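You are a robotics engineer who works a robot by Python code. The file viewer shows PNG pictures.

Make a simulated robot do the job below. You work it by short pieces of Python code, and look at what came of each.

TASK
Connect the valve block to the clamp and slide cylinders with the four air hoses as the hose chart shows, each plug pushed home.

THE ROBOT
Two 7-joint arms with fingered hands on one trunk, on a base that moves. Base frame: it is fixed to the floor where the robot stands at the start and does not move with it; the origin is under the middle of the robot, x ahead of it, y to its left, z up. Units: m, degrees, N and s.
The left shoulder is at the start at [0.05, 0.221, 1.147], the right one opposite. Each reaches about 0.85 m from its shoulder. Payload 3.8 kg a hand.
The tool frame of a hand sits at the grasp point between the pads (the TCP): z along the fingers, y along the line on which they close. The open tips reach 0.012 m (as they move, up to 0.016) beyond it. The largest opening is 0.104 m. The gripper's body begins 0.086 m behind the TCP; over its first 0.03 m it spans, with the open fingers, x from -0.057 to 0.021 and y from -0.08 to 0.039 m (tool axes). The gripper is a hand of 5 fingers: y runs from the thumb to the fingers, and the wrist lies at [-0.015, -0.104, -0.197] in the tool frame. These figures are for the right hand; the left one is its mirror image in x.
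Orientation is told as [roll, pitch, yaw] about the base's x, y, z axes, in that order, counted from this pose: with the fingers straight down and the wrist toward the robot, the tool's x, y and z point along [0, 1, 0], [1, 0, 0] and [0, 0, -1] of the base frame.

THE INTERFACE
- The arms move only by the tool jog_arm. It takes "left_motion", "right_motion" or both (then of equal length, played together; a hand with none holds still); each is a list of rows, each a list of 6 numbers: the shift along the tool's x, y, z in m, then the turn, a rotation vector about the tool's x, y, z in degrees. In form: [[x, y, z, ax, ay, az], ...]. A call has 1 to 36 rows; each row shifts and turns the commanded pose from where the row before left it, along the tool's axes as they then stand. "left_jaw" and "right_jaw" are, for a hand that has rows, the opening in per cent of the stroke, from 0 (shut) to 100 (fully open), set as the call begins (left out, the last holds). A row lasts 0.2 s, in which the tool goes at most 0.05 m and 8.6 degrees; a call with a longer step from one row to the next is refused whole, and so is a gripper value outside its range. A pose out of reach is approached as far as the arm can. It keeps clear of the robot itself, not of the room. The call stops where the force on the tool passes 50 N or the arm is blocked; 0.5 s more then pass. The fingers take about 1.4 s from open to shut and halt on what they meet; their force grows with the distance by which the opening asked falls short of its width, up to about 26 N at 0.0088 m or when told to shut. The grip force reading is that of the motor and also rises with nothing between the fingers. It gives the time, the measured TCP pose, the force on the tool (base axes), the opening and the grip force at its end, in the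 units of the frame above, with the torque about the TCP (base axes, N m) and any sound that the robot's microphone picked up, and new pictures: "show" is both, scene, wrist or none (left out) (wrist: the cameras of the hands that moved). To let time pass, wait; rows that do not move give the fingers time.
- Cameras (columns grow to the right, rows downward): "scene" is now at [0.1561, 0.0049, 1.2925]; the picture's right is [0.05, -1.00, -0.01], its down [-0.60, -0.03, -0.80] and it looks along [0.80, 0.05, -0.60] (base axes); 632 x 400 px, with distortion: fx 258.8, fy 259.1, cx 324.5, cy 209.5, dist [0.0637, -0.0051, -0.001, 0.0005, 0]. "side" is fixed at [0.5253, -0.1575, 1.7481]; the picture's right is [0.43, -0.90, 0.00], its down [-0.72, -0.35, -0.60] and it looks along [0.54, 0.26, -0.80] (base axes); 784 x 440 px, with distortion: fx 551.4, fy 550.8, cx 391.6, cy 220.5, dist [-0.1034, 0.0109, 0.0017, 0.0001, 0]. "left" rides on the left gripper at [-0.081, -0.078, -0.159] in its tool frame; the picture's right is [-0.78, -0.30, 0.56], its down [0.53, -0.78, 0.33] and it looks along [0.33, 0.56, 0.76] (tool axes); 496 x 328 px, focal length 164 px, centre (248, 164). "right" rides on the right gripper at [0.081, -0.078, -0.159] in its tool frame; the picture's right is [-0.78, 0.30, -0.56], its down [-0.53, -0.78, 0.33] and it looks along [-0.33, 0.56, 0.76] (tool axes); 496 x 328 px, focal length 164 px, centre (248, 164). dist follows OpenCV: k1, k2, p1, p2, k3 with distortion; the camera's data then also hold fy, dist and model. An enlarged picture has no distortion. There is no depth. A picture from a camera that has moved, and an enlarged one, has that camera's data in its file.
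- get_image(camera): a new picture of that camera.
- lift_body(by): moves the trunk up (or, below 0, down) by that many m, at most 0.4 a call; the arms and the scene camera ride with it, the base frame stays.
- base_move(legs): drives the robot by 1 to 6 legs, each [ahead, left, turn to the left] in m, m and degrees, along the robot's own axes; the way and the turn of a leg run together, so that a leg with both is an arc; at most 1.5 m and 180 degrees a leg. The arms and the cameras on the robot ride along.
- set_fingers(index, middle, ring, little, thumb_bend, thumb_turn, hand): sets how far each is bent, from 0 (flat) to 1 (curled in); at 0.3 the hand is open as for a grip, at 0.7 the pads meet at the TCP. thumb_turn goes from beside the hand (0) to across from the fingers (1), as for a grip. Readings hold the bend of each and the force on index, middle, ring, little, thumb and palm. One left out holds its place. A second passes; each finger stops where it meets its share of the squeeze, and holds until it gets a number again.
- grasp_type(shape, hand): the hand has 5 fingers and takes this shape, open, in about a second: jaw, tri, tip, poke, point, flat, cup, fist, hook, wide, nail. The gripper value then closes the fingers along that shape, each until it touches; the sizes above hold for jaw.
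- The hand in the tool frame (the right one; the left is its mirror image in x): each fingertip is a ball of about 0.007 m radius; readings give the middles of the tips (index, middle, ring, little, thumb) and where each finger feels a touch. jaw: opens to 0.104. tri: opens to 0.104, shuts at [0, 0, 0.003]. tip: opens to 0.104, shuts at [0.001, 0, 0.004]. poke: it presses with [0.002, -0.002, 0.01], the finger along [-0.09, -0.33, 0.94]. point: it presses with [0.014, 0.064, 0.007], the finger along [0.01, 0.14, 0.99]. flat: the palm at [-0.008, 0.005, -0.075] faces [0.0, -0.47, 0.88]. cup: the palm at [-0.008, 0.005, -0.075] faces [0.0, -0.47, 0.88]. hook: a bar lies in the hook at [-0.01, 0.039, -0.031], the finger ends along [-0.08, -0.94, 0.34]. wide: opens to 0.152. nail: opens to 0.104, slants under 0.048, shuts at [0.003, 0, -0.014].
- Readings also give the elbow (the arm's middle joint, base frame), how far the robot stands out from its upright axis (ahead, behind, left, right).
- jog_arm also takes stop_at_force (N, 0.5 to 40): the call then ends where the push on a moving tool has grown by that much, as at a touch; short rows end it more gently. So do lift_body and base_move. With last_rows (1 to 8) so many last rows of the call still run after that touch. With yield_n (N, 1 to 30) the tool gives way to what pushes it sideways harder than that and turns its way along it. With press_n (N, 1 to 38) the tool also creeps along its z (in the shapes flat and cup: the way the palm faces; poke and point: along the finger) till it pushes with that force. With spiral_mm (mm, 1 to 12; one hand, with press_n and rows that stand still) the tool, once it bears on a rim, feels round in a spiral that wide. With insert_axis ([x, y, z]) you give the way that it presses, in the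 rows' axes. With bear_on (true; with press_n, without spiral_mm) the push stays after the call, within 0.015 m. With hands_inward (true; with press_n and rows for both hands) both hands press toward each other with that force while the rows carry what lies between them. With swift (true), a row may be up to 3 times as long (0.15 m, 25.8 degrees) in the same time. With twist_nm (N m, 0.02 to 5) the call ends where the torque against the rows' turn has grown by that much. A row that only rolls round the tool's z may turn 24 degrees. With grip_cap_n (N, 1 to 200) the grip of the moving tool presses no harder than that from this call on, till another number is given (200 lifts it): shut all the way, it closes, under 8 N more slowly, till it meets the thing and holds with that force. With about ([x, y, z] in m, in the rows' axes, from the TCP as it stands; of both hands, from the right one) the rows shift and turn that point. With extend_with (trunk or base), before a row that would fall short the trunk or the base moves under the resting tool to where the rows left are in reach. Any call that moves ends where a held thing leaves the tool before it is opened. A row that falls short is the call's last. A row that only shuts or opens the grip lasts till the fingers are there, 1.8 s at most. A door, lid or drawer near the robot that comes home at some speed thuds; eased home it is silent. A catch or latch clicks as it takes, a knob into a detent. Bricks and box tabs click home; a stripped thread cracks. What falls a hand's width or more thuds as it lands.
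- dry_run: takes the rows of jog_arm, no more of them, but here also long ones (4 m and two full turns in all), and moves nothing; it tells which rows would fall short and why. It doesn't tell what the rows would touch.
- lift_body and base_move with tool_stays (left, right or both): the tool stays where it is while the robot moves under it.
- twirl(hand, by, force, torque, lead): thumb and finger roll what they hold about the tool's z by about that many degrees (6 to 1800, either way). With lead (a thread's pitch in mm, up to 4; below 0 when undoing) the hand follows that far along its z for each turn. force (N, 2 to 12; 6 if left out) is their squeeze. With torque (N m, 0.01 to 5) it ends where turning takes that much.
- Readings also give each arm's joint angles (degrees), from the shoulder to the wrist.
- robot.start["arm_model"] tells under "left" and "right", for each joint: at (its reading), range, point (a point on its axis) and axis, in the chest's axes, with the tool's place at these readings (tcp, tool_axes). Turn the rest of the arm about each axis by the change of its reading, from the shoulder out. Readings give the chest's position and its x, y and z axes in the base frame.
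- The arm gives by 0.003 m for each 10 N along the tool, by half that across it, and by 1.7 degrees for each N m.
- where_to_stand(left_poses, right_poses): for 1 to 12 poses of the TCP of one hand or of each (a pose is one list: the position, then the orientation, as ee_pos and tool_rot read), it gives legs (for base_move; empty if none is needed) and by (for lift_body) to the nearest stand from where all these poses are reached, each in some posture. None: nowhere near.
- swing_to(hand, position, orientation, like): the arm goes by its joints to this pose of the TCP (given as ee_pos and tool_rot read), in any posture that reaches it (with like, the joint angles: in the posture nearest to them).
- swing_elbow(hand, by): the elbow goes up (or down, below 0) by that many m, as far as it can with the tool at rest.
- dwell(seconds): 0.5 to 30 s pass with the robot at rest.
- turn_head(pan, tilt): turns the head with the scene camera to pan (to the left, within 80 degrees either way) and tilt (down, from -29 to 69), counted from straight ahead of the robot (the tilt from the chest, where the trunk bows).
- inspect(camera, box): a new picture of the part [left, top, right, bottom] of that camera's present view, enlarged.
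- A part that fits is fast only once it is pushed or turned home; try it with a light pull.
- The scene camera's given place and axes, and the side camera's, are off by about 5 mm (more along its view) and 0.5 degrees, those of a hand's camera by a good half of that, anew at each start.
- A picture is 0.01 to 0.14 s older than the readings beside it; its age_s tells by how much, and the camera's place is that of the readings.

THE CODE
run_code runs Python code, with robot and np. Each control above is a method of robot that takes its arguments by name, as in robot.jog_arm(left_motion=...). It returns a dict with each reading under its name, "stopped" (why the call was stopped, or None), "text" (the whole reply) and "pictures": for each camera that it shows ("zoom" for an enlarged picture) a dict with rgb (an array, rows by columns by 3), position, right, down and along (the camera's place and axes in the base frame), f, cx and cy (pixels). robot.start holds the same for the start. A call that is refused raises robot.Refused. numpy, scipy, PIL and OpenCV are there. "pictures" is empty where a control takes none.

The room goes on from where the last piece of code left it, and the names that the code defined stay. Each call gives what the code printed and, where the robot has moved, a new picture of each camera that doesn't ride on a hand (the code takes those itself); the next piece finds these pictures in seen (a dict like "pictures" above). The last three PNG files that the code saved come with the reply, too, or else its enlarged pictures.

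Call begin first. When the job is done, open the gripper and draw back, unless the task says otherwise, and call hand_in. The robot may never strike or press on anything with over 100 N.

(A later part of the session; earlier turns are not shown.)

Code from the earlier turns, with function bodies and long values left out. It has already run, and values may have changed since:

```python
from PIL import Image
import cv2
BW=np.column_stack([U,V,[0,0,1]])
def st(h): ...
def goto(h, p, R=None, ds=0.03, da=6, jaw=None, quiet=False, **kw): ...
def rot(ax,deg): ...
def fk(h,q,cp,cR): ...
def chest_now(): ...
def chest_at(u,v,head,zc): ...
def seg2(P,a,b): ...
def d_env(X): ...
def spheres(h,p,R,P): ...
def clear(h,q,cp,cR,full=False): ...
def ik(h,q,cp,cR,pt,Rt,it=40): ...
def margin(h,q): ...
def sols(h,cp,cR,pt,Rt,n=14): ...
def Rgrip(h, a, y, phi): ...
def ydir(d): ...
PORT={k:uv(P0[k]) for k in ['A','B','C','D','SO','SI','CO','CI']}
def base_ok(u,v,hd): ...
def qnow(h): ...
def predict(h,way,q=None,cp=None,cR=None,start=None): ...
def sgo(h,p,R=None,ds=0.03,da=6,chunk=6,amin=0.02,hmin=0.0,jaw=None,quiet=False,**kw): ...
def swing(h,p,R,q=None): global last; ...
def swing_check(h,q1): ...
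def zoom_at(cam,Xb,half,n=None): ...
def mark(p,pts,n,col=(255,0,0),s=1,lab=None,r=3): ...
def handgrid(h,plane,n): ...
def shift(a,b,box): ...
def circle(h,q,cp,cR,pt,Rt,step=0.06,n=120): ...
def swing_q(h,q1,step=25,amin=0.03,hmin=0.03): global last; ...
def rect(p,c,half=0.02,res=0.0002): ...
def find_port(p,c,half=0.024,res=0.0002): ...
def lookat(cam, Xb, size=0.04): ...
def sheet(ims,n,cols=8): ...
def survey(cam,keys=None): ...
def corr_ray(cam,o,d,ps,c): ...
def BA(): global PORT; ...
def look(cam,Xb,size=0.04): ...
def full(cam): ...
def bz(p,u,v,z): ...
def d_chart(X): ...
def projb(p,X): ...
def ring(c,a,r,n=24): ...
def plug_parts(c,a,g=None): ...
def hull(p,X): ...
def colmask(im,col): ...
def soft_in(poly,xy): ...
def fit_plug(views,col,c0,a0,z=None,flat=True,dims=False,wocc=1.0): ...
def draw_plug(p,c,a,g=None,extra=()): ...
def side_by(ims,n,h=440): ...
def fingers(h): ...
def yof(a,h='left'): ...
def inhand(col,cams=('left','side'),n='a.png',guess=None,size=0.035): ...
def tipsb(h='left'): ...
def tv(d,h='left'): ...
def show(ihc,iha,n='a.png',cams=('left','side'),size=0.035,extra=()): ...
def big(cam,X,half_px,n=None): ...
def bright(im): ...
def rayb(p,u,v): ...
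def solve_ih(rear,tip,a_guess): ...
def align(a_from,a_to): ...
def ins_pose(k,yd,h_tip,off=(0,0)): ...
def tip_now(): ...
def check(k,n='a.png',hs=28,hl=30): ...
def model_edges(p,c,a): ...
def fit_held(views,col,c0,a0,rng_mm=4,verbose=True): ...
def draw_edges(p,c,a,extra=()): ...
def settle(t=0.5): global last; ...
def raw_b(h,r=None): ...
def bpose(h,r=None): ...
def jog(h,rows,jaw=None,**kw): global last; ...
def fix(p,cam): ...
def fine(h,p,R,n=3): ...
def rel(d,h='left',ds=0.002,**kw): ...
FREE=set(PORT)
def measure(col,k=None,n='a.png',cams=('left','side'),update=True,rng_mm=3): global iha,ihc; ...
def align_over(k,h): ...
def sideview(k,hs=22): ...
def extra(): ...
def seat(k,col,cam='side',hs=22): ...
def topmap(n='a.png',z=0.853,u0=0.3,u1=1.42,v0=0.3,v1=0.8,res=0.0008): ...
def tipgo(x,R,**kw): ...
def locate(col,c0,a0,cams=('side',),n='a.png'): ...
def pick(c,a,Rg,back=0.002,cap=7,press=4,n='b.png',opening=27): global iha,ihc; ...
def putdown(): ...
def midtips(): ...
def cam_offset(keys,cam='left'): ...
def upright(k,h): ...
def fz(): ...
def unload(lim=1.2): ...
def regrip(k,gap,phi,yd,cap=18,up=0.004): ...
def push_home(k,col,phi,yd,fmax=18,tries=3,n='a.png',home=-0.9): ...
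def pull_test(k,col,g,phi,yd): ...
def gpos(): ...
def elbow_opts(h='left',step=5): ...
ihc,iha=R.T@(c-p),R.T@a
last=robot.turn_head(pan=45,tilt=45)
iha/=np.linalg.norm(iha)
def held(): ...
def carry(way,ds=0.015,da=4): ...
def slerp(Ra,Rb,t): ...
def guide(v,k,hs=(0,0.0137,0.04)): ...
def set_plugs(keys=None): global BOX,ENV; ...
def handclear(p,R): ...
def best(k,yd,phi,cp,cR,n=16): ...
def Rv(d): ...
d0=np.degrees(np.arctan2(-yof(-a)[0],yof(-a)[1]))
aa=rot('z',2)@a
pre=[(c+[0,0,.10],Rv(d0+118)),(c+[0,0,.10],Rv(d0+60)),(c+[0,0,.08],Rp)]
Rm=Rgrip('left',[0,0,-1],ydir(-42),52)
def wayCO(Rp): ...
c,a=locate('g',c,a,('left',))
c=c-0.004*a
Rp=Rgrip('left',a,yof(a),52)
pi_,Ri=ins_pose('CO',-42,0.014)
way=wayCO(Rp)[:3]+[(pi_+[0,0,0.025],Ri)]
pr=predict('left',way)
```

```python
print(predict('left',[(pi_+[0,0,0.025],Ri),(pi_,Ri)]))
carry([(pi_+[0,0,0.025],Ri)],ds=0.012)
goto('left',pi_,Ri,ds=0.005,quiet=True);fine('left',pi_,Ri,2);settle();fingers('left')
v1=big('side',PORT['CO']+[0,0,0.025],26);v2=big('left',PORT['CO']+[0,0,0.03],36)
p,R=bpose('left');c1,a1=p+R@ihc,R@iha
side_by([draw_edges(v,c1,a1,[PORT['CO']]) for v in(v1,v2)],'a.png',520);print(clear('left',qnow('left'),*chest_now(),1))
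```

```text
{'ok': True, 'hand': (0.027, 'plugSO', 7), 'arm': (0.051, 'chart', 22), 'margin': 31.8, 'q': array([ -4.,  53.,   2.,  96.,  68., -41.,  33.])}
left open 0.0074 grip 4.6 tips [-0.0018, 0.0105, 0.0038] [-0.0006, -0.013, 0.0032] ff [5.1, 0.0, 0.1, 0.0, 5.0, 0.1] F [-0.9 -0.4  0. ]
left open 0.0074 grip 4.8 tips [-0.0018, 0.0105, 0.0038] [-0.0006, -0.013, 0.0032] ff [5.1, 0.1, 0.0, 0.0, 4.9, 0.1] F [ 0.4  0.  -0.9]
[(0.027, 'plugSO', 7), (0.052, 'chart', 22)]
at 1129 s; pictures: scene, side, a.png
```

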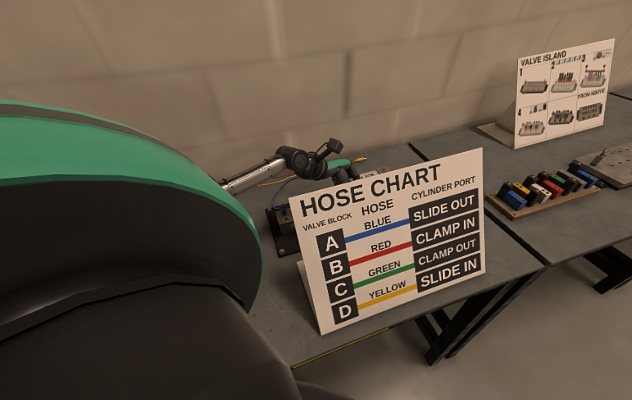

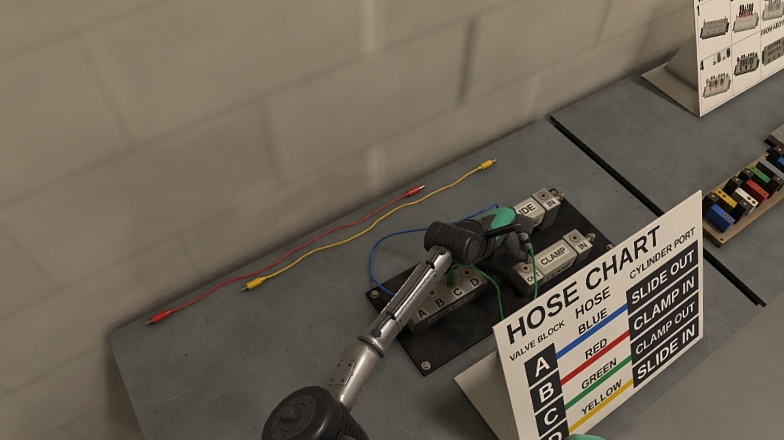

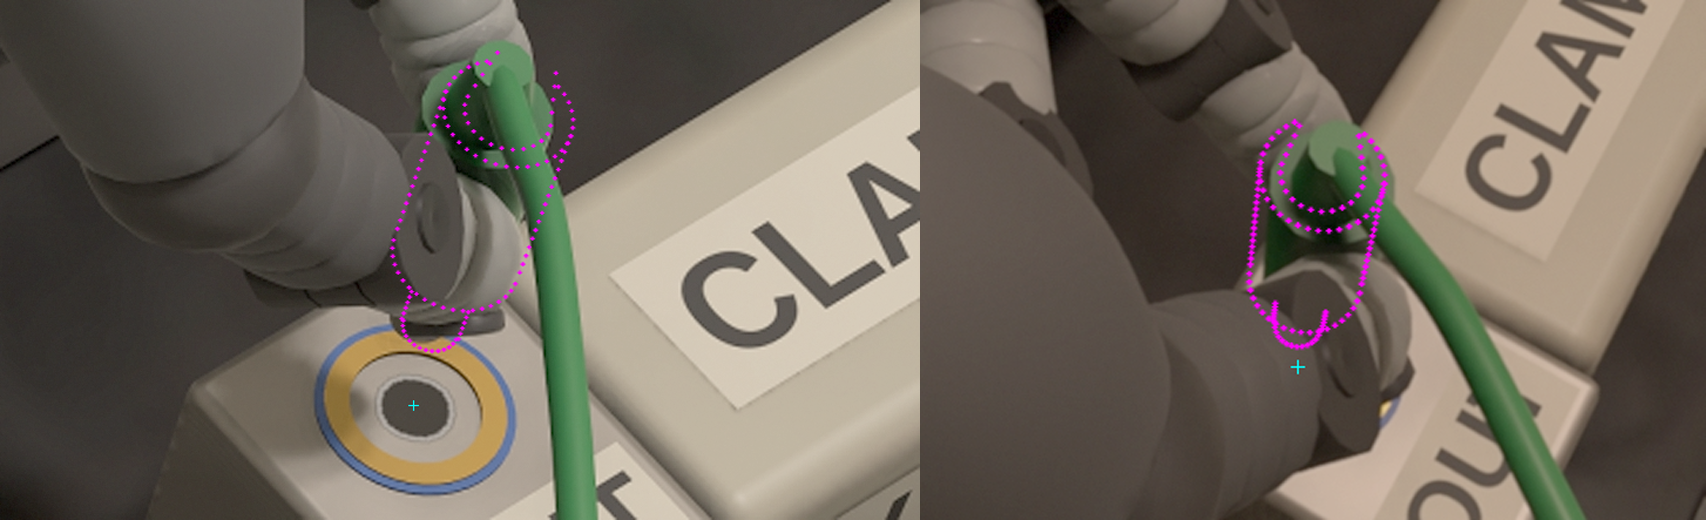

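```python
p2,R2=ins_pose('CO',-75,0.026)
print(predict('left',[(p2,R2)]))
rel([0,0,0.012],ds=0.004)
sgo('left',p2,R2,ds=0.006,da=3,quiet=True);fine('left',p2,R2,2);settle();fingers('left')
vs=measure('g','CO')
```

```text
{'ok': True, 'hand': (0.006, 'plugSO', 7), 'arm': (0.062, 'chart', 22), 'margin': 47.2, 'q': array([ 21.,  50.,  -8.,  69.,  96., -68., -17.])}
left open 0.0074 grip 4.7 tips [-0.0018, 0.0105, 0.0038] [-0.0006, -0.013, 0.0032] ff [5.1, 0.0, 0.0, 0.0, 5.0, 0.1] F [ 1.2 -0.1  0.5]
  cam off [-1.1  1.2  1.1] [('CO', 0.16, [-0.1, -3.1]), ('D', 0.74, [1.4, -1.6]), ('CI', 0.92, [-0.2, -0.9]), ('SI', 0.05, [6.5, 3.9])]
[(np.float64(1.44), [-1.0, -0.4, -0.7, -0.3, 0.6]), (np.float64(1.47), [-1.0, -0.5, -0.3, -0.2, 0.9]), (np.float64(1.47), [-1.0, -0.5, -0.4, -0.2, 0.9])]
in hand [ 0.0013 -0.0022  0.0093] [0.5962 0.0224 0.8025] axis [ 0.027 -0.02  -0.999]
tip-port mm [-1.6  0.1 26.4]
at 1138 s; pictures: scene, side, a.png
```

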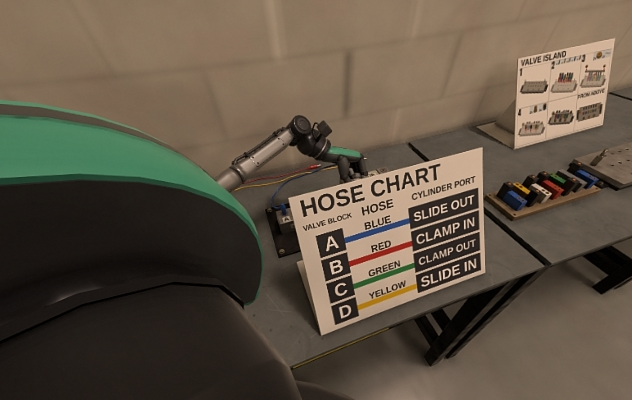

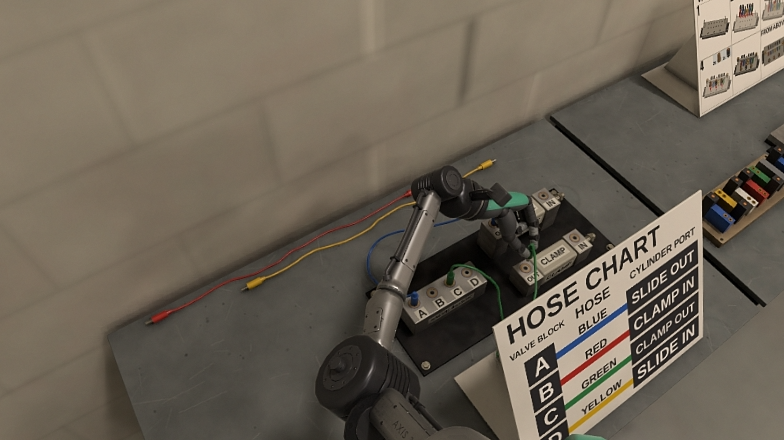

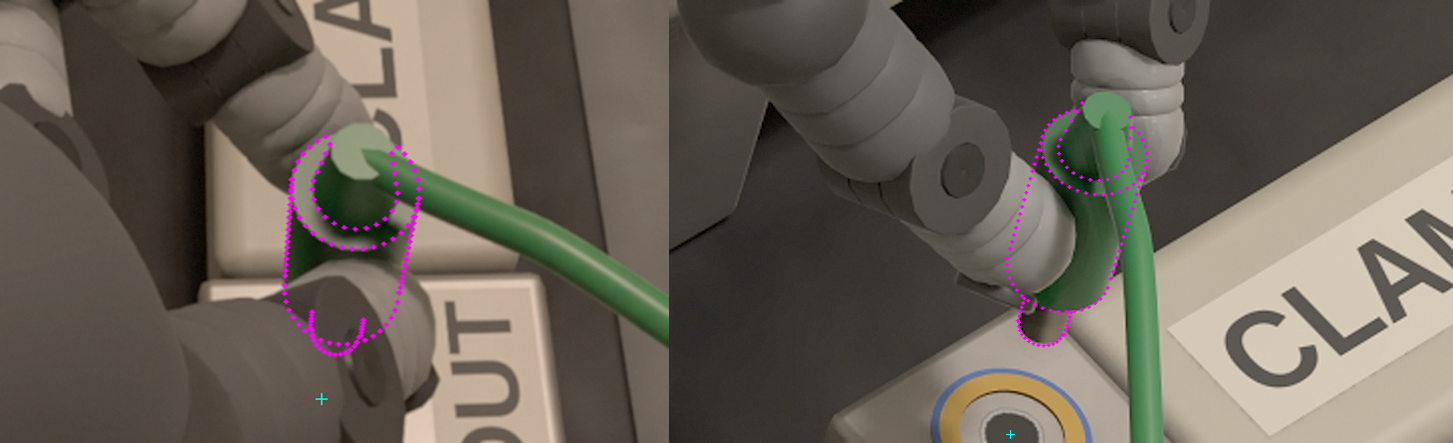

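```python
for yd in range(-100,-39,5):
    p2,R2=ins_pose('CO',yd,-0.008);print(yd,handclear(p2,R2),predict('left',[(ins_pose('CO',yd,0.026)[0],R2),(p2,R2)]))
```

```text
-100 (0.004, 'slide', 7) {'ok': True, 'hand': (0.004, 'slide', 7), 'arm': (-0.007, 'chart', 17), 'margin': 23.9, 'q': array([ 52.,  37., -22.,  27.,  89., -89., -52.])}
-95 (0.004, 'slide', 7) {'ok': True, 'hand': (0.004, 'slide', 7), 'arm': (0.01, 'chart', 17), 'margin': 28.1, 'q': array([ 44.,  40., -19.,  38.,  91., -85., -44.])}
-90 (0.0, 'plugSO', 2) {'ok': True, 'hand': (0.0, 'plugSO', 2), 'arm': (0.028, 'chart', 18), 'margin': 32.4, 'q': array([ 38.,  42., -16.,  47.,  93., -81., -37.])}
-85 (-0.007, 'plugSO', 2) {'ok': True, 'hand': (-0.007, 'plugSO', 2), 'arm': (0.043, 'chart', 18), 'margin': 37.0, 'q': array([ 33.,  44., -13.,  54.,  93., -76., -32.])}
-80 (-0.013, 'plugSO', 2) {'ok': True, 'hand': (-0.013, 'plugSO', 2), 'arm': (0.051, 'chart', 19), 'margin': 41.6, 'q': array([ 27.,  45., -11.,  60.,  93., -72., -26.])}
-75 (-0.014, 'plugSO', 2) {'ok': True, 'hand': (-0.014, 'plugSO', 2), 'arm': (0.059, 'chart', 19), 'margin': 46.3, 'q': array([ 23.,  47.,  -9.,  65.,  93., -67., -20.])}
-70 (-0.014, 'plugSO', 2) {'ok': True, 'hand': (-0.014, 'plugSO', 2), 'arm': (0.064, 'plugC', 26), 'margin': 48.8, 'q': array([ 18.,  48.,  -7.,  70.,  92., -62., -14.])}
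-65 (-0.009, 'plugSO', 2) {'ok': True, 'hand': (-0.009, 'plugSO', 2), 'arm': (0.061, 'plugC', 26), 'margin': 49.6, 'q': array([ 14.,  49.,  -6.,  75.,  90., -57.,  -8.])}
-60 (-0.001, 'plugSO', 2) {'ok': True, 'hand': (-0.001, 'plugSO', 2), 'arm': (0.059, 'plugC', 26), 'margin': 50.1, 'q': array([ 10.,  50.,  -5.,  80.,  87., -53.,  -1.])}
-55 (0.004, 'slide', 7) {'ok': True, 'hand': (0.004, 'slide', 7), 'arm': (0.059, 'plugC', 26), 'margin': 50.3, 'q': array([  6.,  51.,  -4.,  84.,  84., -48.,   7.])}
-50 (0.005, 'slide', 7) {'ok': True, 'hand': (0.005, 'slide', 7), 'arm': (0.058, 'plugC', 26), 'margin': 50.5, 'q': array([  2.,  52.,  -3.,  88.,  79., -44.,  16.])}
-45 (0.008, 'slide', 7) {'ok': True, 'hand': (0.008, 'plugSO', 7), 'arm': (0.055, 'chart', 22), 'margin': 48.7, 'q': array([ -1.,  53.,  -3.,  91.,  73., -41.,  26.])}
-40 (0.012, 'slide', 7) {'ok': True, 'hand': (0.008, 'plugSO', 7), 'arm': (0.045, 'chart', 22), 'margin': 45.4, 'q': array([ -3.,  53.,  -2.,  95.,  64., -39.,  37.])}
at 1138 s; pictures: none, as the robot has not moved
```

```python
p2,R2=ins_pose('CO',-55,0.026);sgo('left',p2,R2,ds=0.005,da=3,quiet=True)
p2,R2=ins_pose('CO',-55,0.008);sgo('left',p2,R2,ds=0.004,da=3,quiet=True);fine('left',p2,R2,1)
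align_over('CO',.004);settle();fingers('left')
def both(k,n='a.png',h=520):
    i1=sideview(k);print('tip',((tip_now()[0]-PORT[k])*1000).round(1),tip_now()[1].round(3))
    p,R=bpose('left');c1,a1=p+R@ihc,R@iha
    i2=draw_edges(big('left',c1,30),c1,a1,[PORT[k]]);side_by([i1,i2],n,h)
both('CO')
```

```text
left open 0.0074 grip 4.5 tips [-0.0018, 0.0105, 0.0038] [-0.0006, -0.013, 0.0032] ff [5.1, 0.1, 0.0, 0.0, 4.9, 0.0] F [ 1.3 -0.2 -0.7]
tip [0.2 0.1 3.9] [-0.003  0.    -1.   ]
at 1145 s; pictures: scene, side, a.png
```

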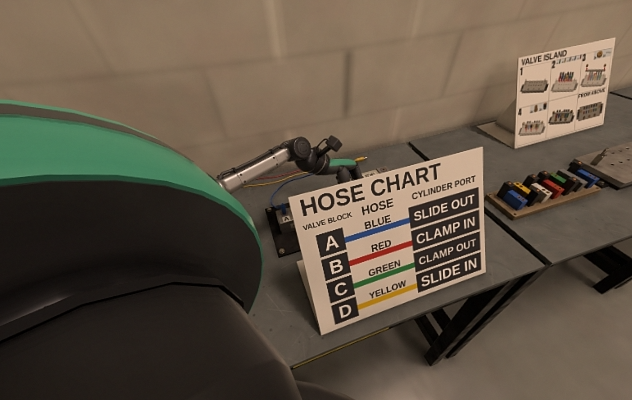

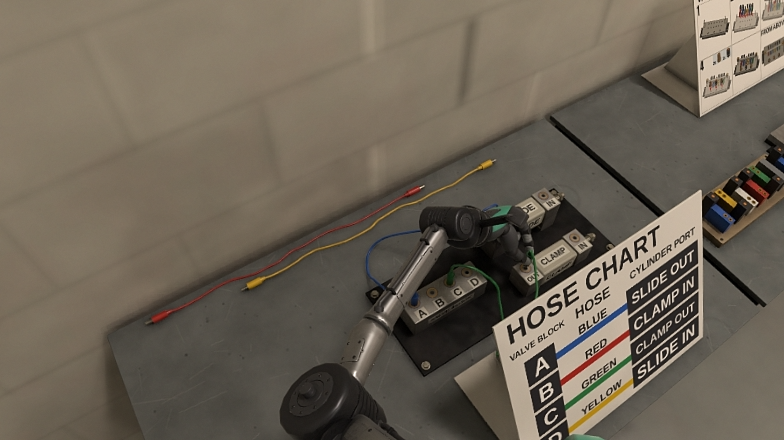

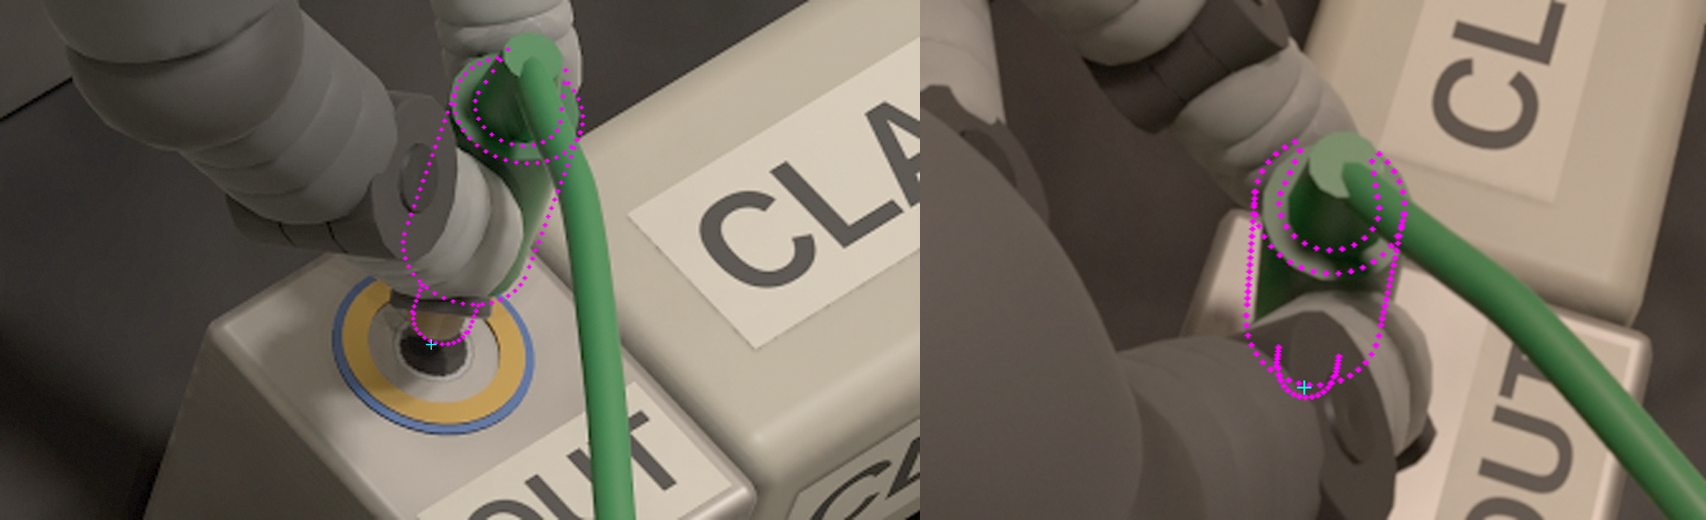

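```python
def feed(k,col,n=5,fmax=6,step=0.003):
    ims=[]
    for i in range(n):
        r=rel([0,0,-step],ds=.001,stop_at_force=5);extra();settle();t=((tip_now()[0]-PORT[k])*1000).round(1);print('tip',t,'F',(BW.T@np.array(last['left_ft_force'])).round(1),round(held(),4))
        ims.append(sideview(k)[:,200:620])
        if r['stopped'] or fz()>fmax or t[2]<-9.5:break
    side_by(ims[-4:],'a.png')
feed('CO','g',n=4,fmax=4)
```

```text
tip [ 0.2 -0.2  0.6] F [-0.2 -0.1 -0.3] 0.0235
tip [ 0.3 -0.1 -2.1] F [0.3 0.1 0.2] 0.0235
tip [ 0.3 -0.3 -5. ] F [-0.2 -0.2  2.7] 0.0235
tip [ 0.1 -0.3 -7.6] F [-0.5  0.3  4.4] 0.0218
at 1154 s; pictures: scene, side, a.png
```

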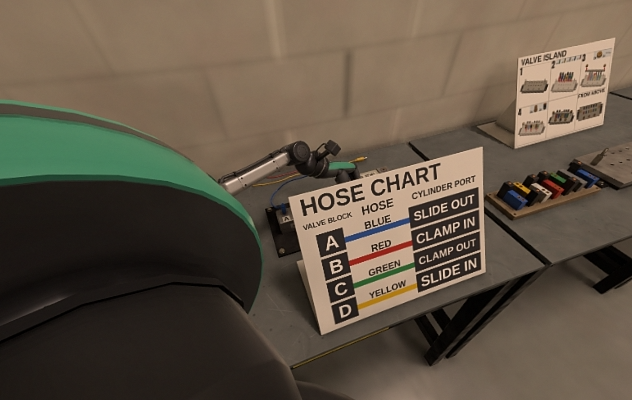

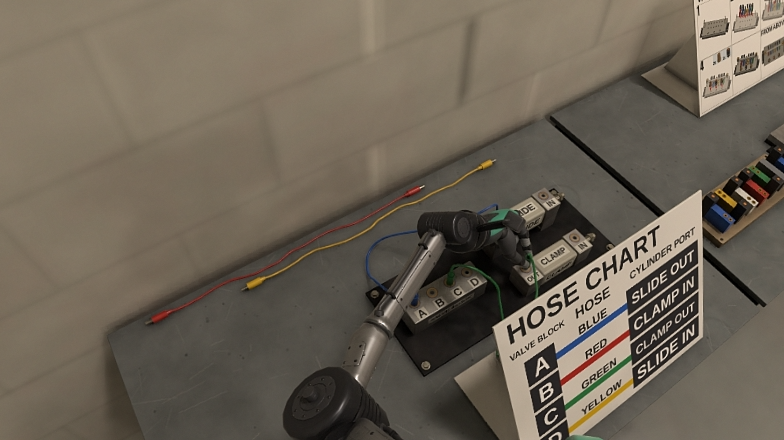

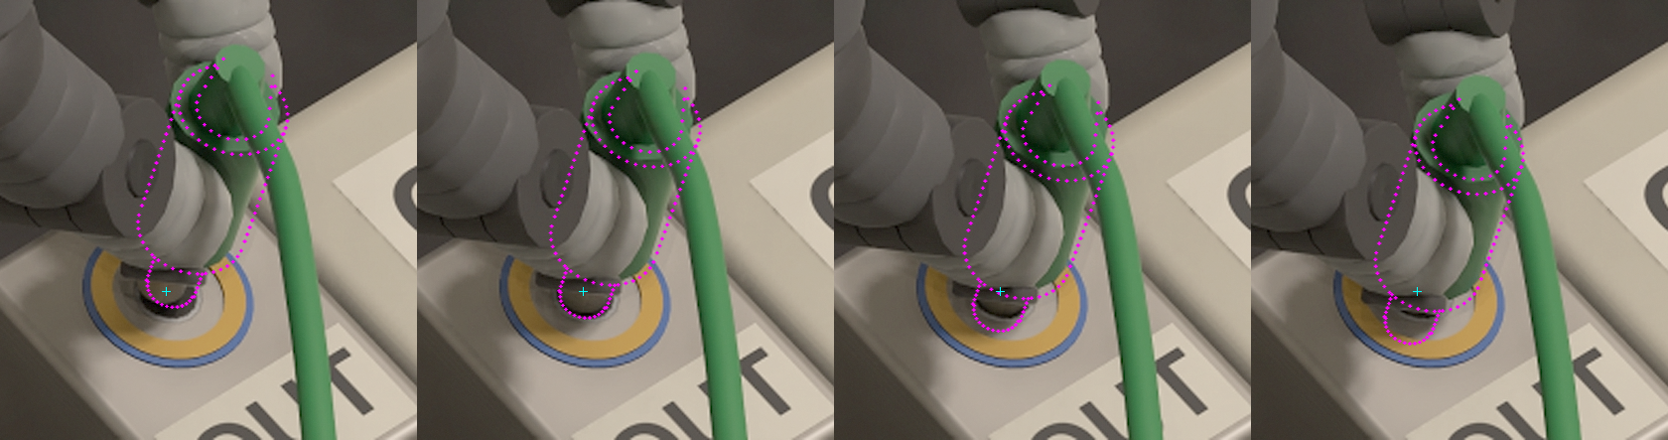

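```python
print(clear('left',qnow('left'),*chest_now(),1))
feed('CO','g',n=1,fmax=6)
g,im=seat('CO','g');print(clear('left',qnow('left'),*chest_now(),1));fingers('left')
Image.fromarray(im).save('b.png')
for phi in(62,68):
  for yd in(-45,-50,-55,-60):
    Rn=Rgrip('left',[0,0,-1],ydir(yd),phi);print(phi,yd,handclear(PORT['CO']+[0,0,0.016],Rn),predict('left',[(PORT['CO']+[0,0,0.027],Rn),(PORT['CO']+[0,0,0.014],Rn)]))
```

```text
[(0.006, 'slide', 7), (0.06, 'plugC', 26)]
tip [ -0.1   0.2 -10.1] F [-0.8 -0.1  3.5] 0.0218
seat CO gap mm 2.4 score 0.26
[(0.002, 'slide', 7), (0.056, 'plugC', 26)]
left open 0.0036 grip 10.1 tips [-0.0014, 0.0087, 0.0048] [-0.0006, -0.013, 0.0032] ff [10.7, 0.0, 0.0, 0.0, 10.3, 0.1] F [-0.8 -0.1  3.5]
62 -45 (0.005, 'slide', 7) {'ok': True, 'hand': (0.004, 'slide', 7), 'arm': (0.037, 'chart', 22), 'margin': 47.9, 'q': array([  2.,  55.,  -8.,  95.,  59., -42.,  35.])}
62 -50 (0.003, 'slide', 7) {'ok': True, 'hand': (0.001, 'slide', 7), 'arm': (0.046, 'chart', 22), 'margin': 50.7, 'q': array([  3.,  55.,  -8.,  92.,  66., -43.,  25.])}
62 -55 (0.003, 'slide', 7) {'ok': True, 'hand': (0.001, 'slide', 7), 'arm': (0.051, 'chart', 21), 'margin': 53.8, 'q': array([  6.,  54.,  -8.,  89.,  73., -45.,  15.])}
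62 -60 (0.003, 'slide', 7) {'ok': True, 'hand': (0.001, 'slide', 7), 'arm': (0.054, 'chart', 21), 'margin': 57.1, 'q': array([  8.,  53.,  -9.,  85.,  78., -48.,   5.])}
68 -45 (0.006, 'chart', 0) {'ok': True, 'hand': (0.005, 'chart', 0), 'arm': (0.029, 'chart', 22), 'margin': 46.0, 'q': array([  4.,  55., -10.,  97.,  50., -46.,  40.])}
68 -50 (0.01, 'slide', 7) {'ok': True, 'hand': (0.007, 'slide', 7), 'arm': (0.038, 'chart', 22), 'margin': 48.3, 'q': array([  5.,  56., -11.,  94.,  57., -45.,  31.])}
68 -55 (0.01, 'slide', 7) {'ok': True, 'hand': (0.008, 'slide', 7), 'arm': (0.043, 'chart', 21), 'margin': 50.9, 'q': array([  7.,  56., -11.,  92.,  64., -46.,  21.])}
68 -60 (0.008, 'plugSO', 2) {'ok': True, 'hand': (0.006, 'plugSO', 2), 'arm': (0.047, 'chart', 21), 'margin': 53.7, 'q': array([  9.,  55., -11.,  89.,  70., -47.,  12.])}
at 1158 s; pictures: scene, side, a.png, b.png
```

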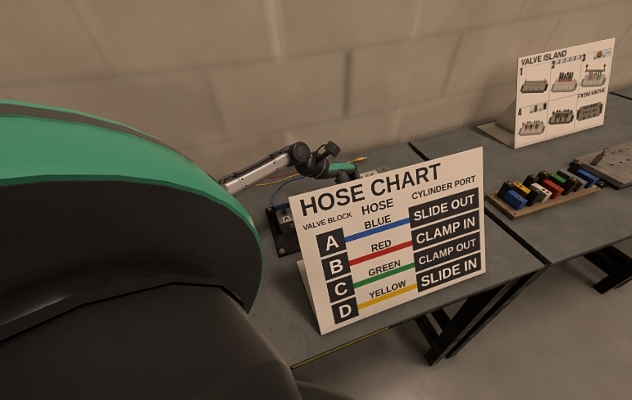

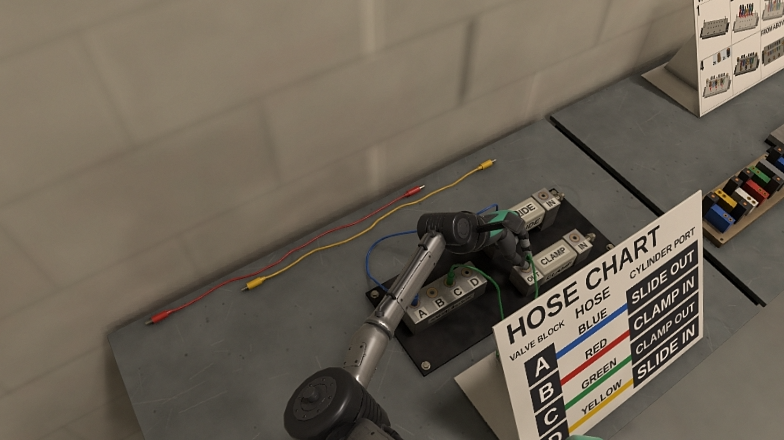

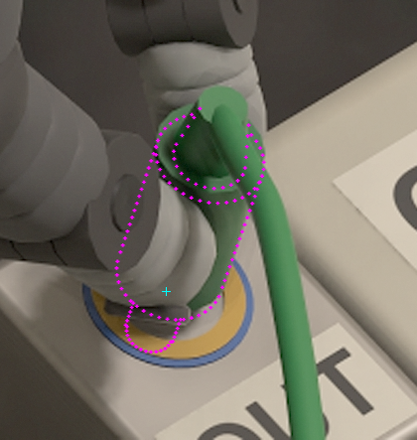

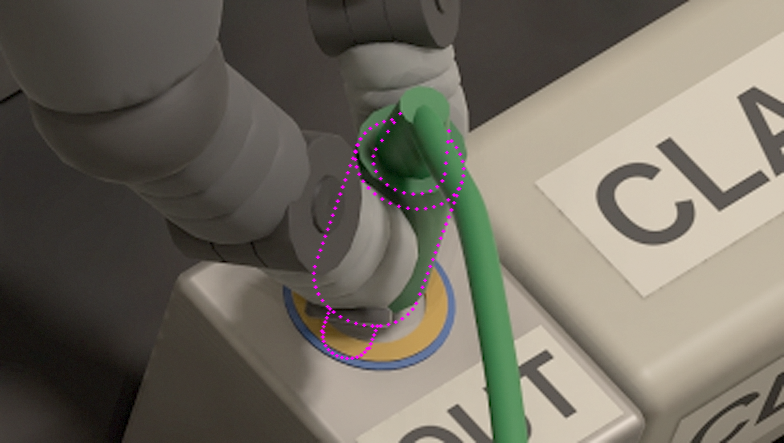

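```python
def push_once(k,g,phi,yd,fmax=18):
    snap=False
    unload();jog('left',[[0]*6]*3,22);regrip(k,g,phi,yd)
    for i in range(9):
        r=rel([0,0,-0.003],ds=0.001,stop_at_force=12);extra();snap|='heard' in last;settle();extra();snap|='heard' in last;print('  push',fz(),end='')
        if fz()>fmax-2 or min(tipsb()[0][2],tipsb()[1][2])<PORT[k][2]+0.009:break
    print();fingers('left');print(clear('left',qnow('left'),*chest_now(),1))
    unload();jog('left',[[0]*6]*3,22);return snap
print(push_once('CO',6,68,-55))
g,im=seat('CO','g');Image.fromarray(im).save('a.png')
```

```text
left open 0.0075 grip 18.1 tips [-0.0003, 0.0096, 0.0047] [-0.0009, -0.011, 0.003] ff [16.7, 0.1, 0.0, 0.0, 16.8, 0.0] F [ 0.6 -0.7  0.1]
  push 2.9  push 7.7  push 8.9  push 11.9EXTRA {'heard': 'snap'}
  push 10.3  push 14.0  push 17.8
left open 0.0084 grip 18.0 tips [-0.001, 0.0101, 0.0031] [-0.0024, -0.0109, 0.003] ff [19.4, 0.0, 0.1, 0.0, 22.2, 0.0] F [-2.  -0.9 17.8]
[(0.011, 'slide', 7), (0.044, 'chart', 21)]
True
seat CO gap mm 0.2 score 0.37
at 1190 s; pictures: scene, side, a.png
```

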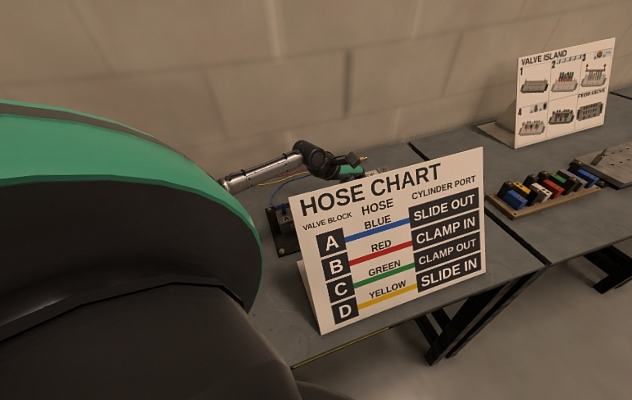

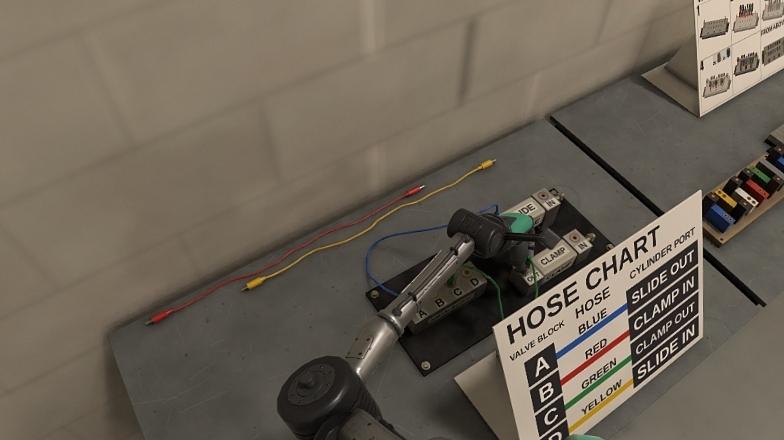

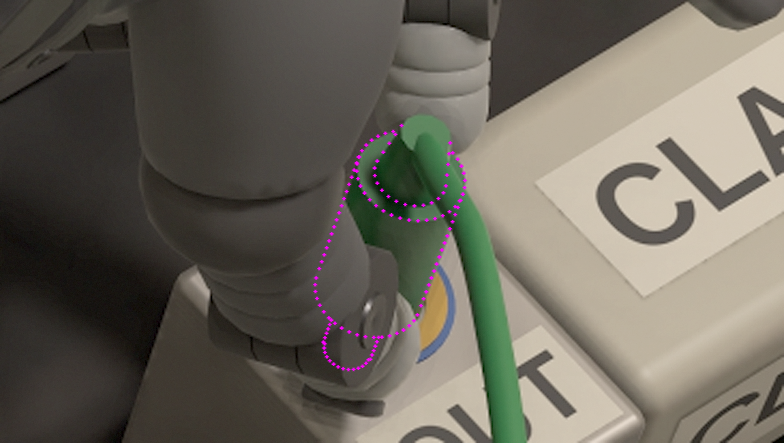

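```python
g,im=pull_test('CO','g',0.0,68,-55)
rel([-.005,.01,.07],ds=0.01);FREE.discard('CO');set_plugs()
Rh=Rgrip('left',[0,0,-1],ydir(-55),68)
way=[((0.90,0.52,1.04),Rh),((0.70,0.56,1.04),Rh)]
print(predict('left',way))
for p_,R_ in way: sgo('left',p_,R_)
g,im=seat('CO','g');g2,im2=seat('C','g');side_by([im[:,170:620],im2[:,170:620]],'b.png')
topmap('a.png',u0=0.38,u1=1.3,v0=0.33,v1=0.8)
```

```text
left open 0.0082 grip 10.0 tips [-0.0003, 0.0103, 0.0037] [-0.0005, -0.012, 0.0041] ff [10.0, 0.1, 0.1, 0.1, 7.9, 0.1] F [0.5 3.4 0. ]
  pull -1.2  pull -4.4
seat CO gap mm -1.0 score 0.44
{'ok': True, 'hand': (0.061, 'plugSO', 7), 'arm': (0.083, 'chart', 22), 'margin': 28.9, 'q': array([-37.,  47.,  65.,  91.,  91., -80., -20.])}
left t 1207.3 p [0.9003 0.5191 1.0419] x [-0.53  0.76 -0.38] y [ 0.82  0.57 -0.  ] z [ 0.21 -0.31 -0.93] F [ 0.6  0.4 -0.7] open 0.0231 g 0.1 elb [0.501 0.338 1.175] q [-22.3, 62.9, 32.8, 98.7, 84.0, -61.1, 7.7]
   err 0.0021 0.3 [(0.124, 'plugC', 8), (0.155, 'chart', 22)]
left t 1209.8 p [0.6998 0.5603 1.0409] x [-0.53  0.76 -0.37] y [0.82 0.57 0.01] z [ 0.22 -0.3  -0.93] F [-0.1  0.1 -0.2] open 0.0231 g 0.0 elb [0.448 0.271 1.14 ] q [-36.3, 46.4, 65.3, 91.7, 90.0, -80.9, -19.8]
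   err 0.001 0.4 [(0.136, 'wall', 2), (0.156, 'wall', 26)]
seat CO gap mm -1.0 score 0.51
seat C gap mm -0.4 score 0.68
at 1212 s; pictures: scene, side, b.png, a.png
```

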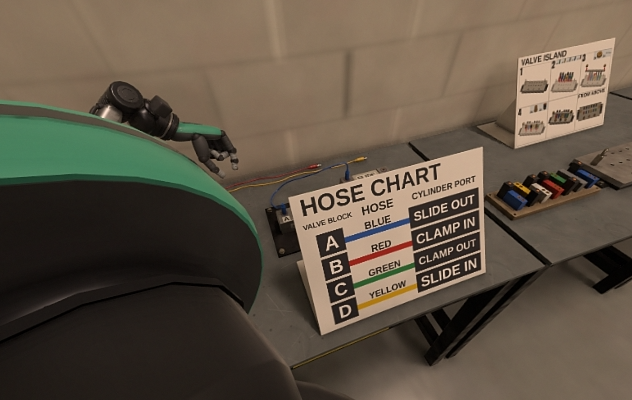

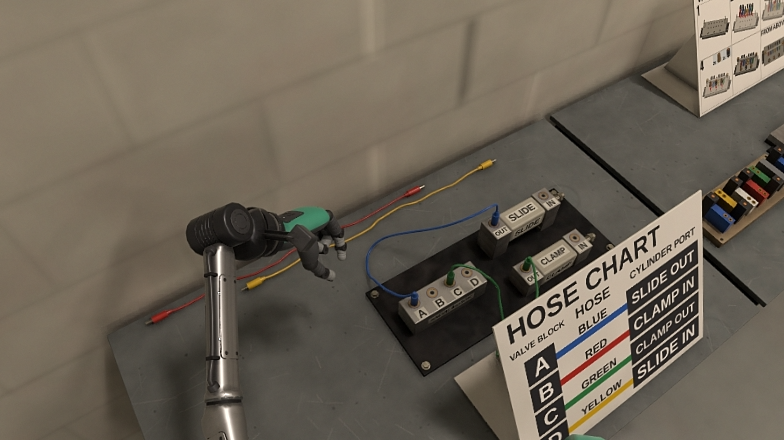

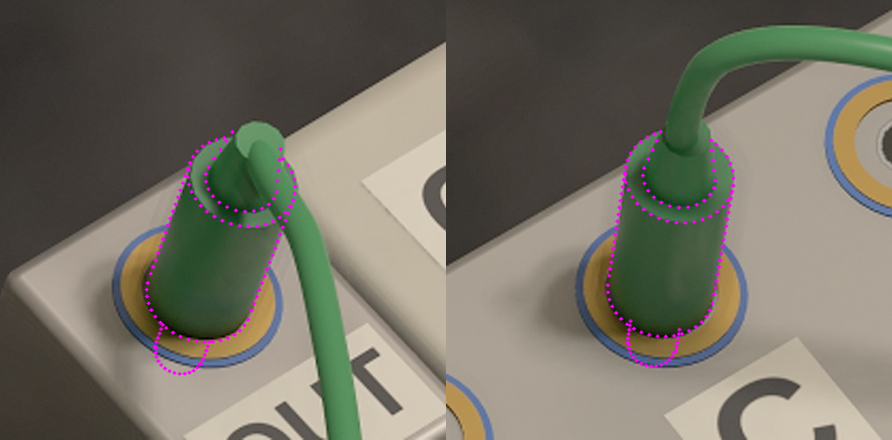

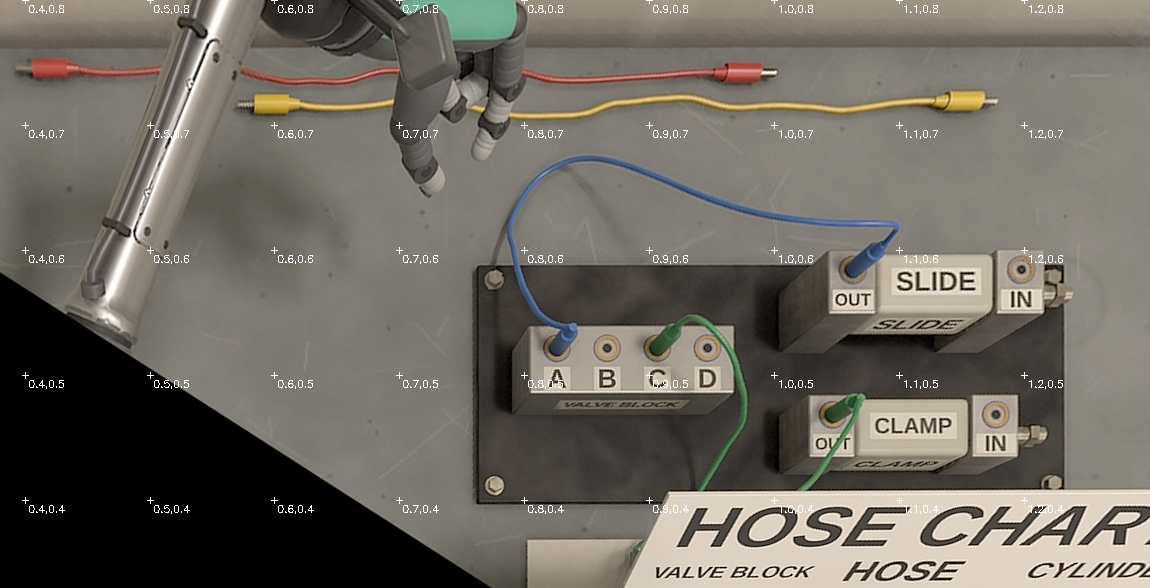

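```python
c,a=locate('y',np.array([0.597,0.717]),np.array([-1,0,0.]),('side',))
way=[(c+[0,0,.08],Rv(0)),(c+[0,0,.004],Rv(0)),((0.45,0.69,0.87),Rv(0)),((0.42,0.58,0.87),Rv(0)),((0.45,0.45,0.87),Rv(0))]
for i in range(2,6):print(predict('left',way[:i]))
cp,cR=chest_now()
for X in[(0.85,0.71),(0.9,0.715),(0.95,0.72)]:
    for d in(0,20):
        print(X,d,predict('left',[((0.7,0.62,1.0),Rv(d)),((*X,0.95),Rv(d)),((*X,0.862),Rv(d))]))
Rm=Rgrip('left',[0,0,-1],ydir(-70),52)
for X in[(0.45,0.45),(0.45,0.55),(0.5,0.5)]:
  for ang in(180,150,120):
    a2=np.array([np.cos(np.radians(ang)),np.sin(np.radians(ang)),0]);Rp=Rgrip('left',a2,yof(a2),52)
    print(X,ang,predict('left',[((*X,0.96),Rv(0)),((*X,0.94),Rp),((*X,0.86),Rp)]))
```

```text
plug [0.5965 0.7149 0.856 ] [-1.     -0.0065  0.    ]
{'ok': True, 'hand': (0.022, 'wall', 1), 'arm': (0.092, 'wall', 26), 'margin': 27.2, 'q': array([-25.,  53.,  35.,  64.,  40., -45.,  31.])}
{'ok': True, 'hand': (0.022, 'wall', 1), 'arm': (0.092, 'wall', 26), 'margin': 23.9, 'q': array([-42.,  47.,  55.,  60.,  58., -41.,   7.])}
{'ok': True, 'hand': (0.022, 'wall', 1), 'arm': (0.092, 'wall', 26), 'margin': 9.5, 'q': array([-56.,  26.,  63.,  87.,  54., -42.,  12.])}
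{'ok': True, 'hand': (0.022, 'wall', 1), 'arm': (0.092, 'wall', 26), 'margin': 2.6, 'q': array([-63.,   2.,  60., 115.,  43., -42.,  19.])}
(0.85, 0.71) 0 {'ok': True, 'hand': (0.027, 'wall', 1), 'arm': (0.093, 'chart', 19), 'margin': 24.2, 'q': array([ 27.,  53., -19.,  51.,  27., -54.,  57.])}
(0.85, 0.71) 20 {'ok': True, 'hand': (0.029, 'wall', 1), 'arm': (0.057, 'chart', 17), 'margin': 23.9, 'q': array([ 37.,  48., -25.,  43.,  18., -64.,  75.])}
(0.9, 0.715) 0 {'ok': True, 'hand': (0.022, 'wall', 1), 'arm': (0.036, 'chart', 17), 'margin': 24.2, 'q': array([ 42.,  45., -25.,  36.,  21., -52.,  54.])}
(0.9, 0.715) 20 {'ok': False, 'hand': (0.024, 'wall', 1), 'arm': (-0.004, 'chart', 17), 'margin': 8.9, 'q': array([ 59.,  35., -31.,  11.,  11., -53.,  71.])}
(0.95, 0.72) 0 {'ok': False, 'hand': (0.017, 'wall', 1), 'arm': (-0.005, 'chart', 17), 'margin': 8.9, 'q': array([ 59.,  35., -29.,  11.,  16., -43.,  51.])}
(0.95, 0.72) 20 {'ok': False, 'hand': (0.021, 'wall', 1), 'arm': (-0.016, 'chart', 17), 'margin': 8.9, 'q': array([ 50.,  34., -15.,  29.,  -2., -62.,  72.])}
(0.45, 0.45) 180 {'ok': True, 'hand': (0.013, 'table', 0), 'arm': (0.071, 'table', 26), 'margin': 12.0, 'q': array([-44.,   4.,  40., 115., -31., -74.,  27.])}
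(0.45, 0.45) 150 {'ok': True, 'hand': (0.013, 'table', 0), 'arm': (0.071, 'table', 26), 'margin': 6.1, 'q': array([-44., -17.,  54., 119., -19., -30.,  -9.])}
(0.45, 0.45) 120 {'ok': True, 'hand': (0.013, 'table', 0), 'arm': (0.071, 'table', 26), 'margin': 1.2, 'q': array([ -62.,   -8.,   51.,  112.,   92.,   -8., -114.])}
(0.45, 0.55) 180 {'ok': True, 'hand': (0.013, 'table', 0), 'arm': (0.071, 'table', 26), 'margin': 15.0, 'q': array([-44.,  30.,  36.,  98., -16., -77.,  37.])}
(0.45, 0.55) 150 {'ok': True, 'hand': (0.013, 'table', 0), 'arm': (0.071, 'table', 26), 'margin': 11.9, 'q': array([-45.,   8.,  49., 105., -18., -38.,   5.])}
(0.45, 0.55) 120 {'ok': True, 'hand': (0.013, 'table', 0), 'arm': (0.071, 'table', 26), 'margin': 1.1, 'q': array([-60.,  12.,  50.,  99.,  55.,  -6., -66.])}
(0.5, 0.5) 180 {'ok': True, 'hand': (0.013, 'table', 0), 'arm': (0.071, 'table', 26), 'margin': 15.0, 'q': array([-44.,  27.,  30., 107., -20., -86.,  40.])}
(0.5, 0.5) 150 {'ok': True, 'hand': (0.013, 'table', 0), 'arm': (0.071, 'table', 26), 'margin': 9.3, 'q': array([-49.,   5.,  40., 115., -28., -46.,  15.])}
(0.5, 0.5) 120 {'ok': True, 'hand': (0.013, 'table', 0), 'arm': (0.071, 'table', 26), 'margin': 1.1, 'q': array([-57.,   0.,  48., 111.,  26., -11., -47.])}
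at 1214 s; pictures: a.png
```

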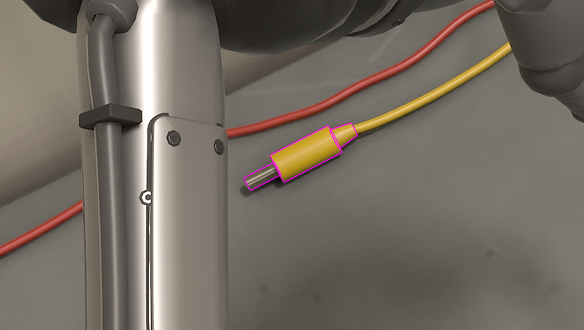

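```python
sgo('left',(0.62,0.66,0.98),Rv(0),quiet=True,jaw=24)
sgo('left',c+[0,-0.002,.06],Rv(0))
c,a=locate('y',c,a,('left',))
v=big('left',c,60);im=bright(v['rgb']).copy()
for vv in np.arange(0.70,0.791,0.01):
    q=projb(v,np.array([[c[0]-0.01,vv,0.8515]]))[0];cv2.drawMarker(im,(int(q[0]),int(q[1])),(255,255,255),0,5,1);cv2.putText(im,'%.2f'%vv,(int(q[0])+3,int(q[1])),0,0.3,(255,255,255),1)
side_by([im],'b.png',660)
```

```text
left t 1219.6 p [0.5959 0.7118 0.9182] x [-1.   -0.01  0.01] y [-0.01  1.    0.  ] z [-0.01  0.   -1.  ] F [-0.2  0.8  0. ] open 0.0243 g 0.2 elb [0.474 0.299 1.147] q [-31.3, 52.7, 45.6, 73.2, 40.4, -54.2, 30.9]
   err 0.0025 0.6 [(0.025, 'wall', 1), (0.095, 'wall', 26)]
plug [0.5961 0.7149 0.856 ] [-1.     -0.0027  0.    ]
at 1222 s; pictures: scene, side, a.png, b.png
```

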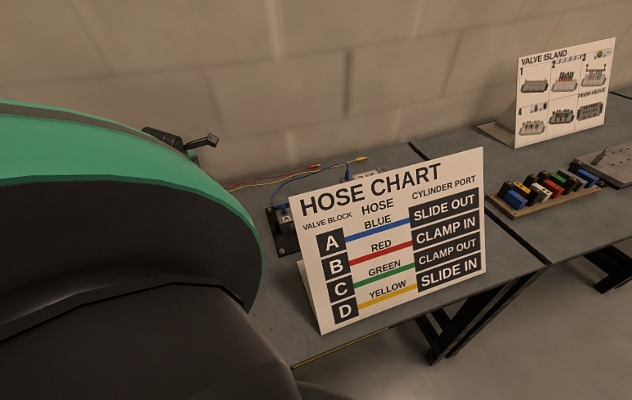

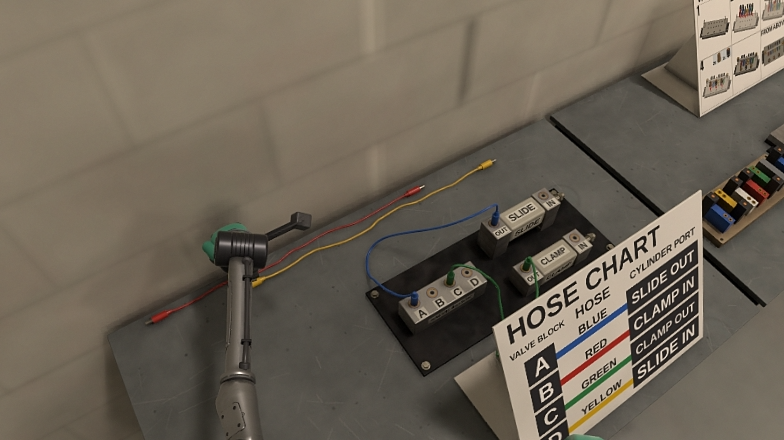

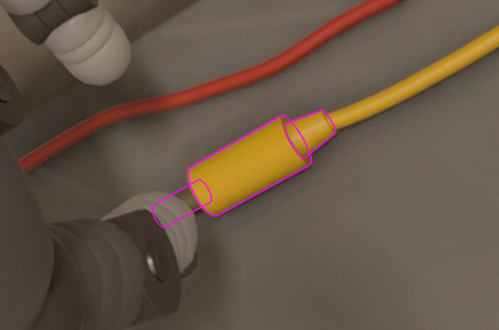

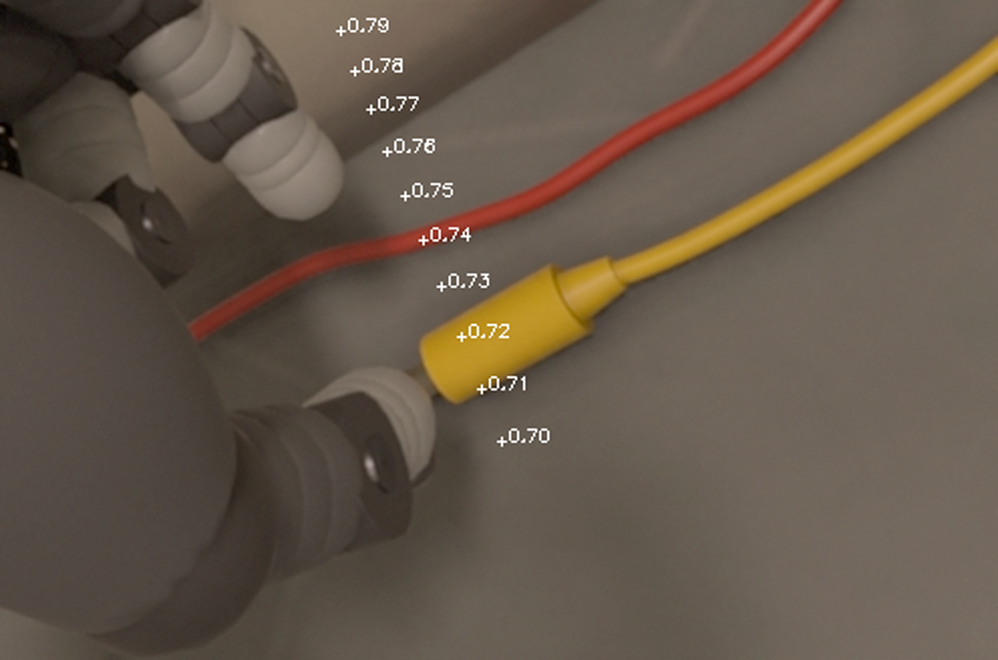

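```python
pick(c+[0,-0.0015,0],a,Rv(0),back=0.0,cap=7,opening=20)
```

```text
left open 0.0223 grip 0.1 tips [0.0005, 0.0169, 0.0038] [-0.0003, -0.0186, 0.003] ff [3.3, 0.1, 0.1, 0.0, 0.9, 0.0] F [-0.7 -0.2  3.5]
(array([0.5962, 0.7295, 0.8588]), array([0.5969, 0.694 , 0.8594]))
left open 0.0049 grip 7.1 tips [-0.0009, 0.0106, 0.0048] [-0.0001, -0.0118, 0.0026] ff [9.6, 0.0, 0.0, 0.0, 7.5, 0.0] F [-0.2 -0.1  3.3]
left open 0.0054 grip 6.2 tips [-0.0018, 0.0096, 0.0037] [-0.0001, -0.0118, 0.0026] ff [6.9, 0.0, 0.0, 0.0, 7.5, 0.0] F [ 0.5  0.4 -0.4]
in hand [0.0008 0.     0.0062] [ 1.     -0.0062 -0.0035]
at 1233 s; pictures: scene, side, b.png
```

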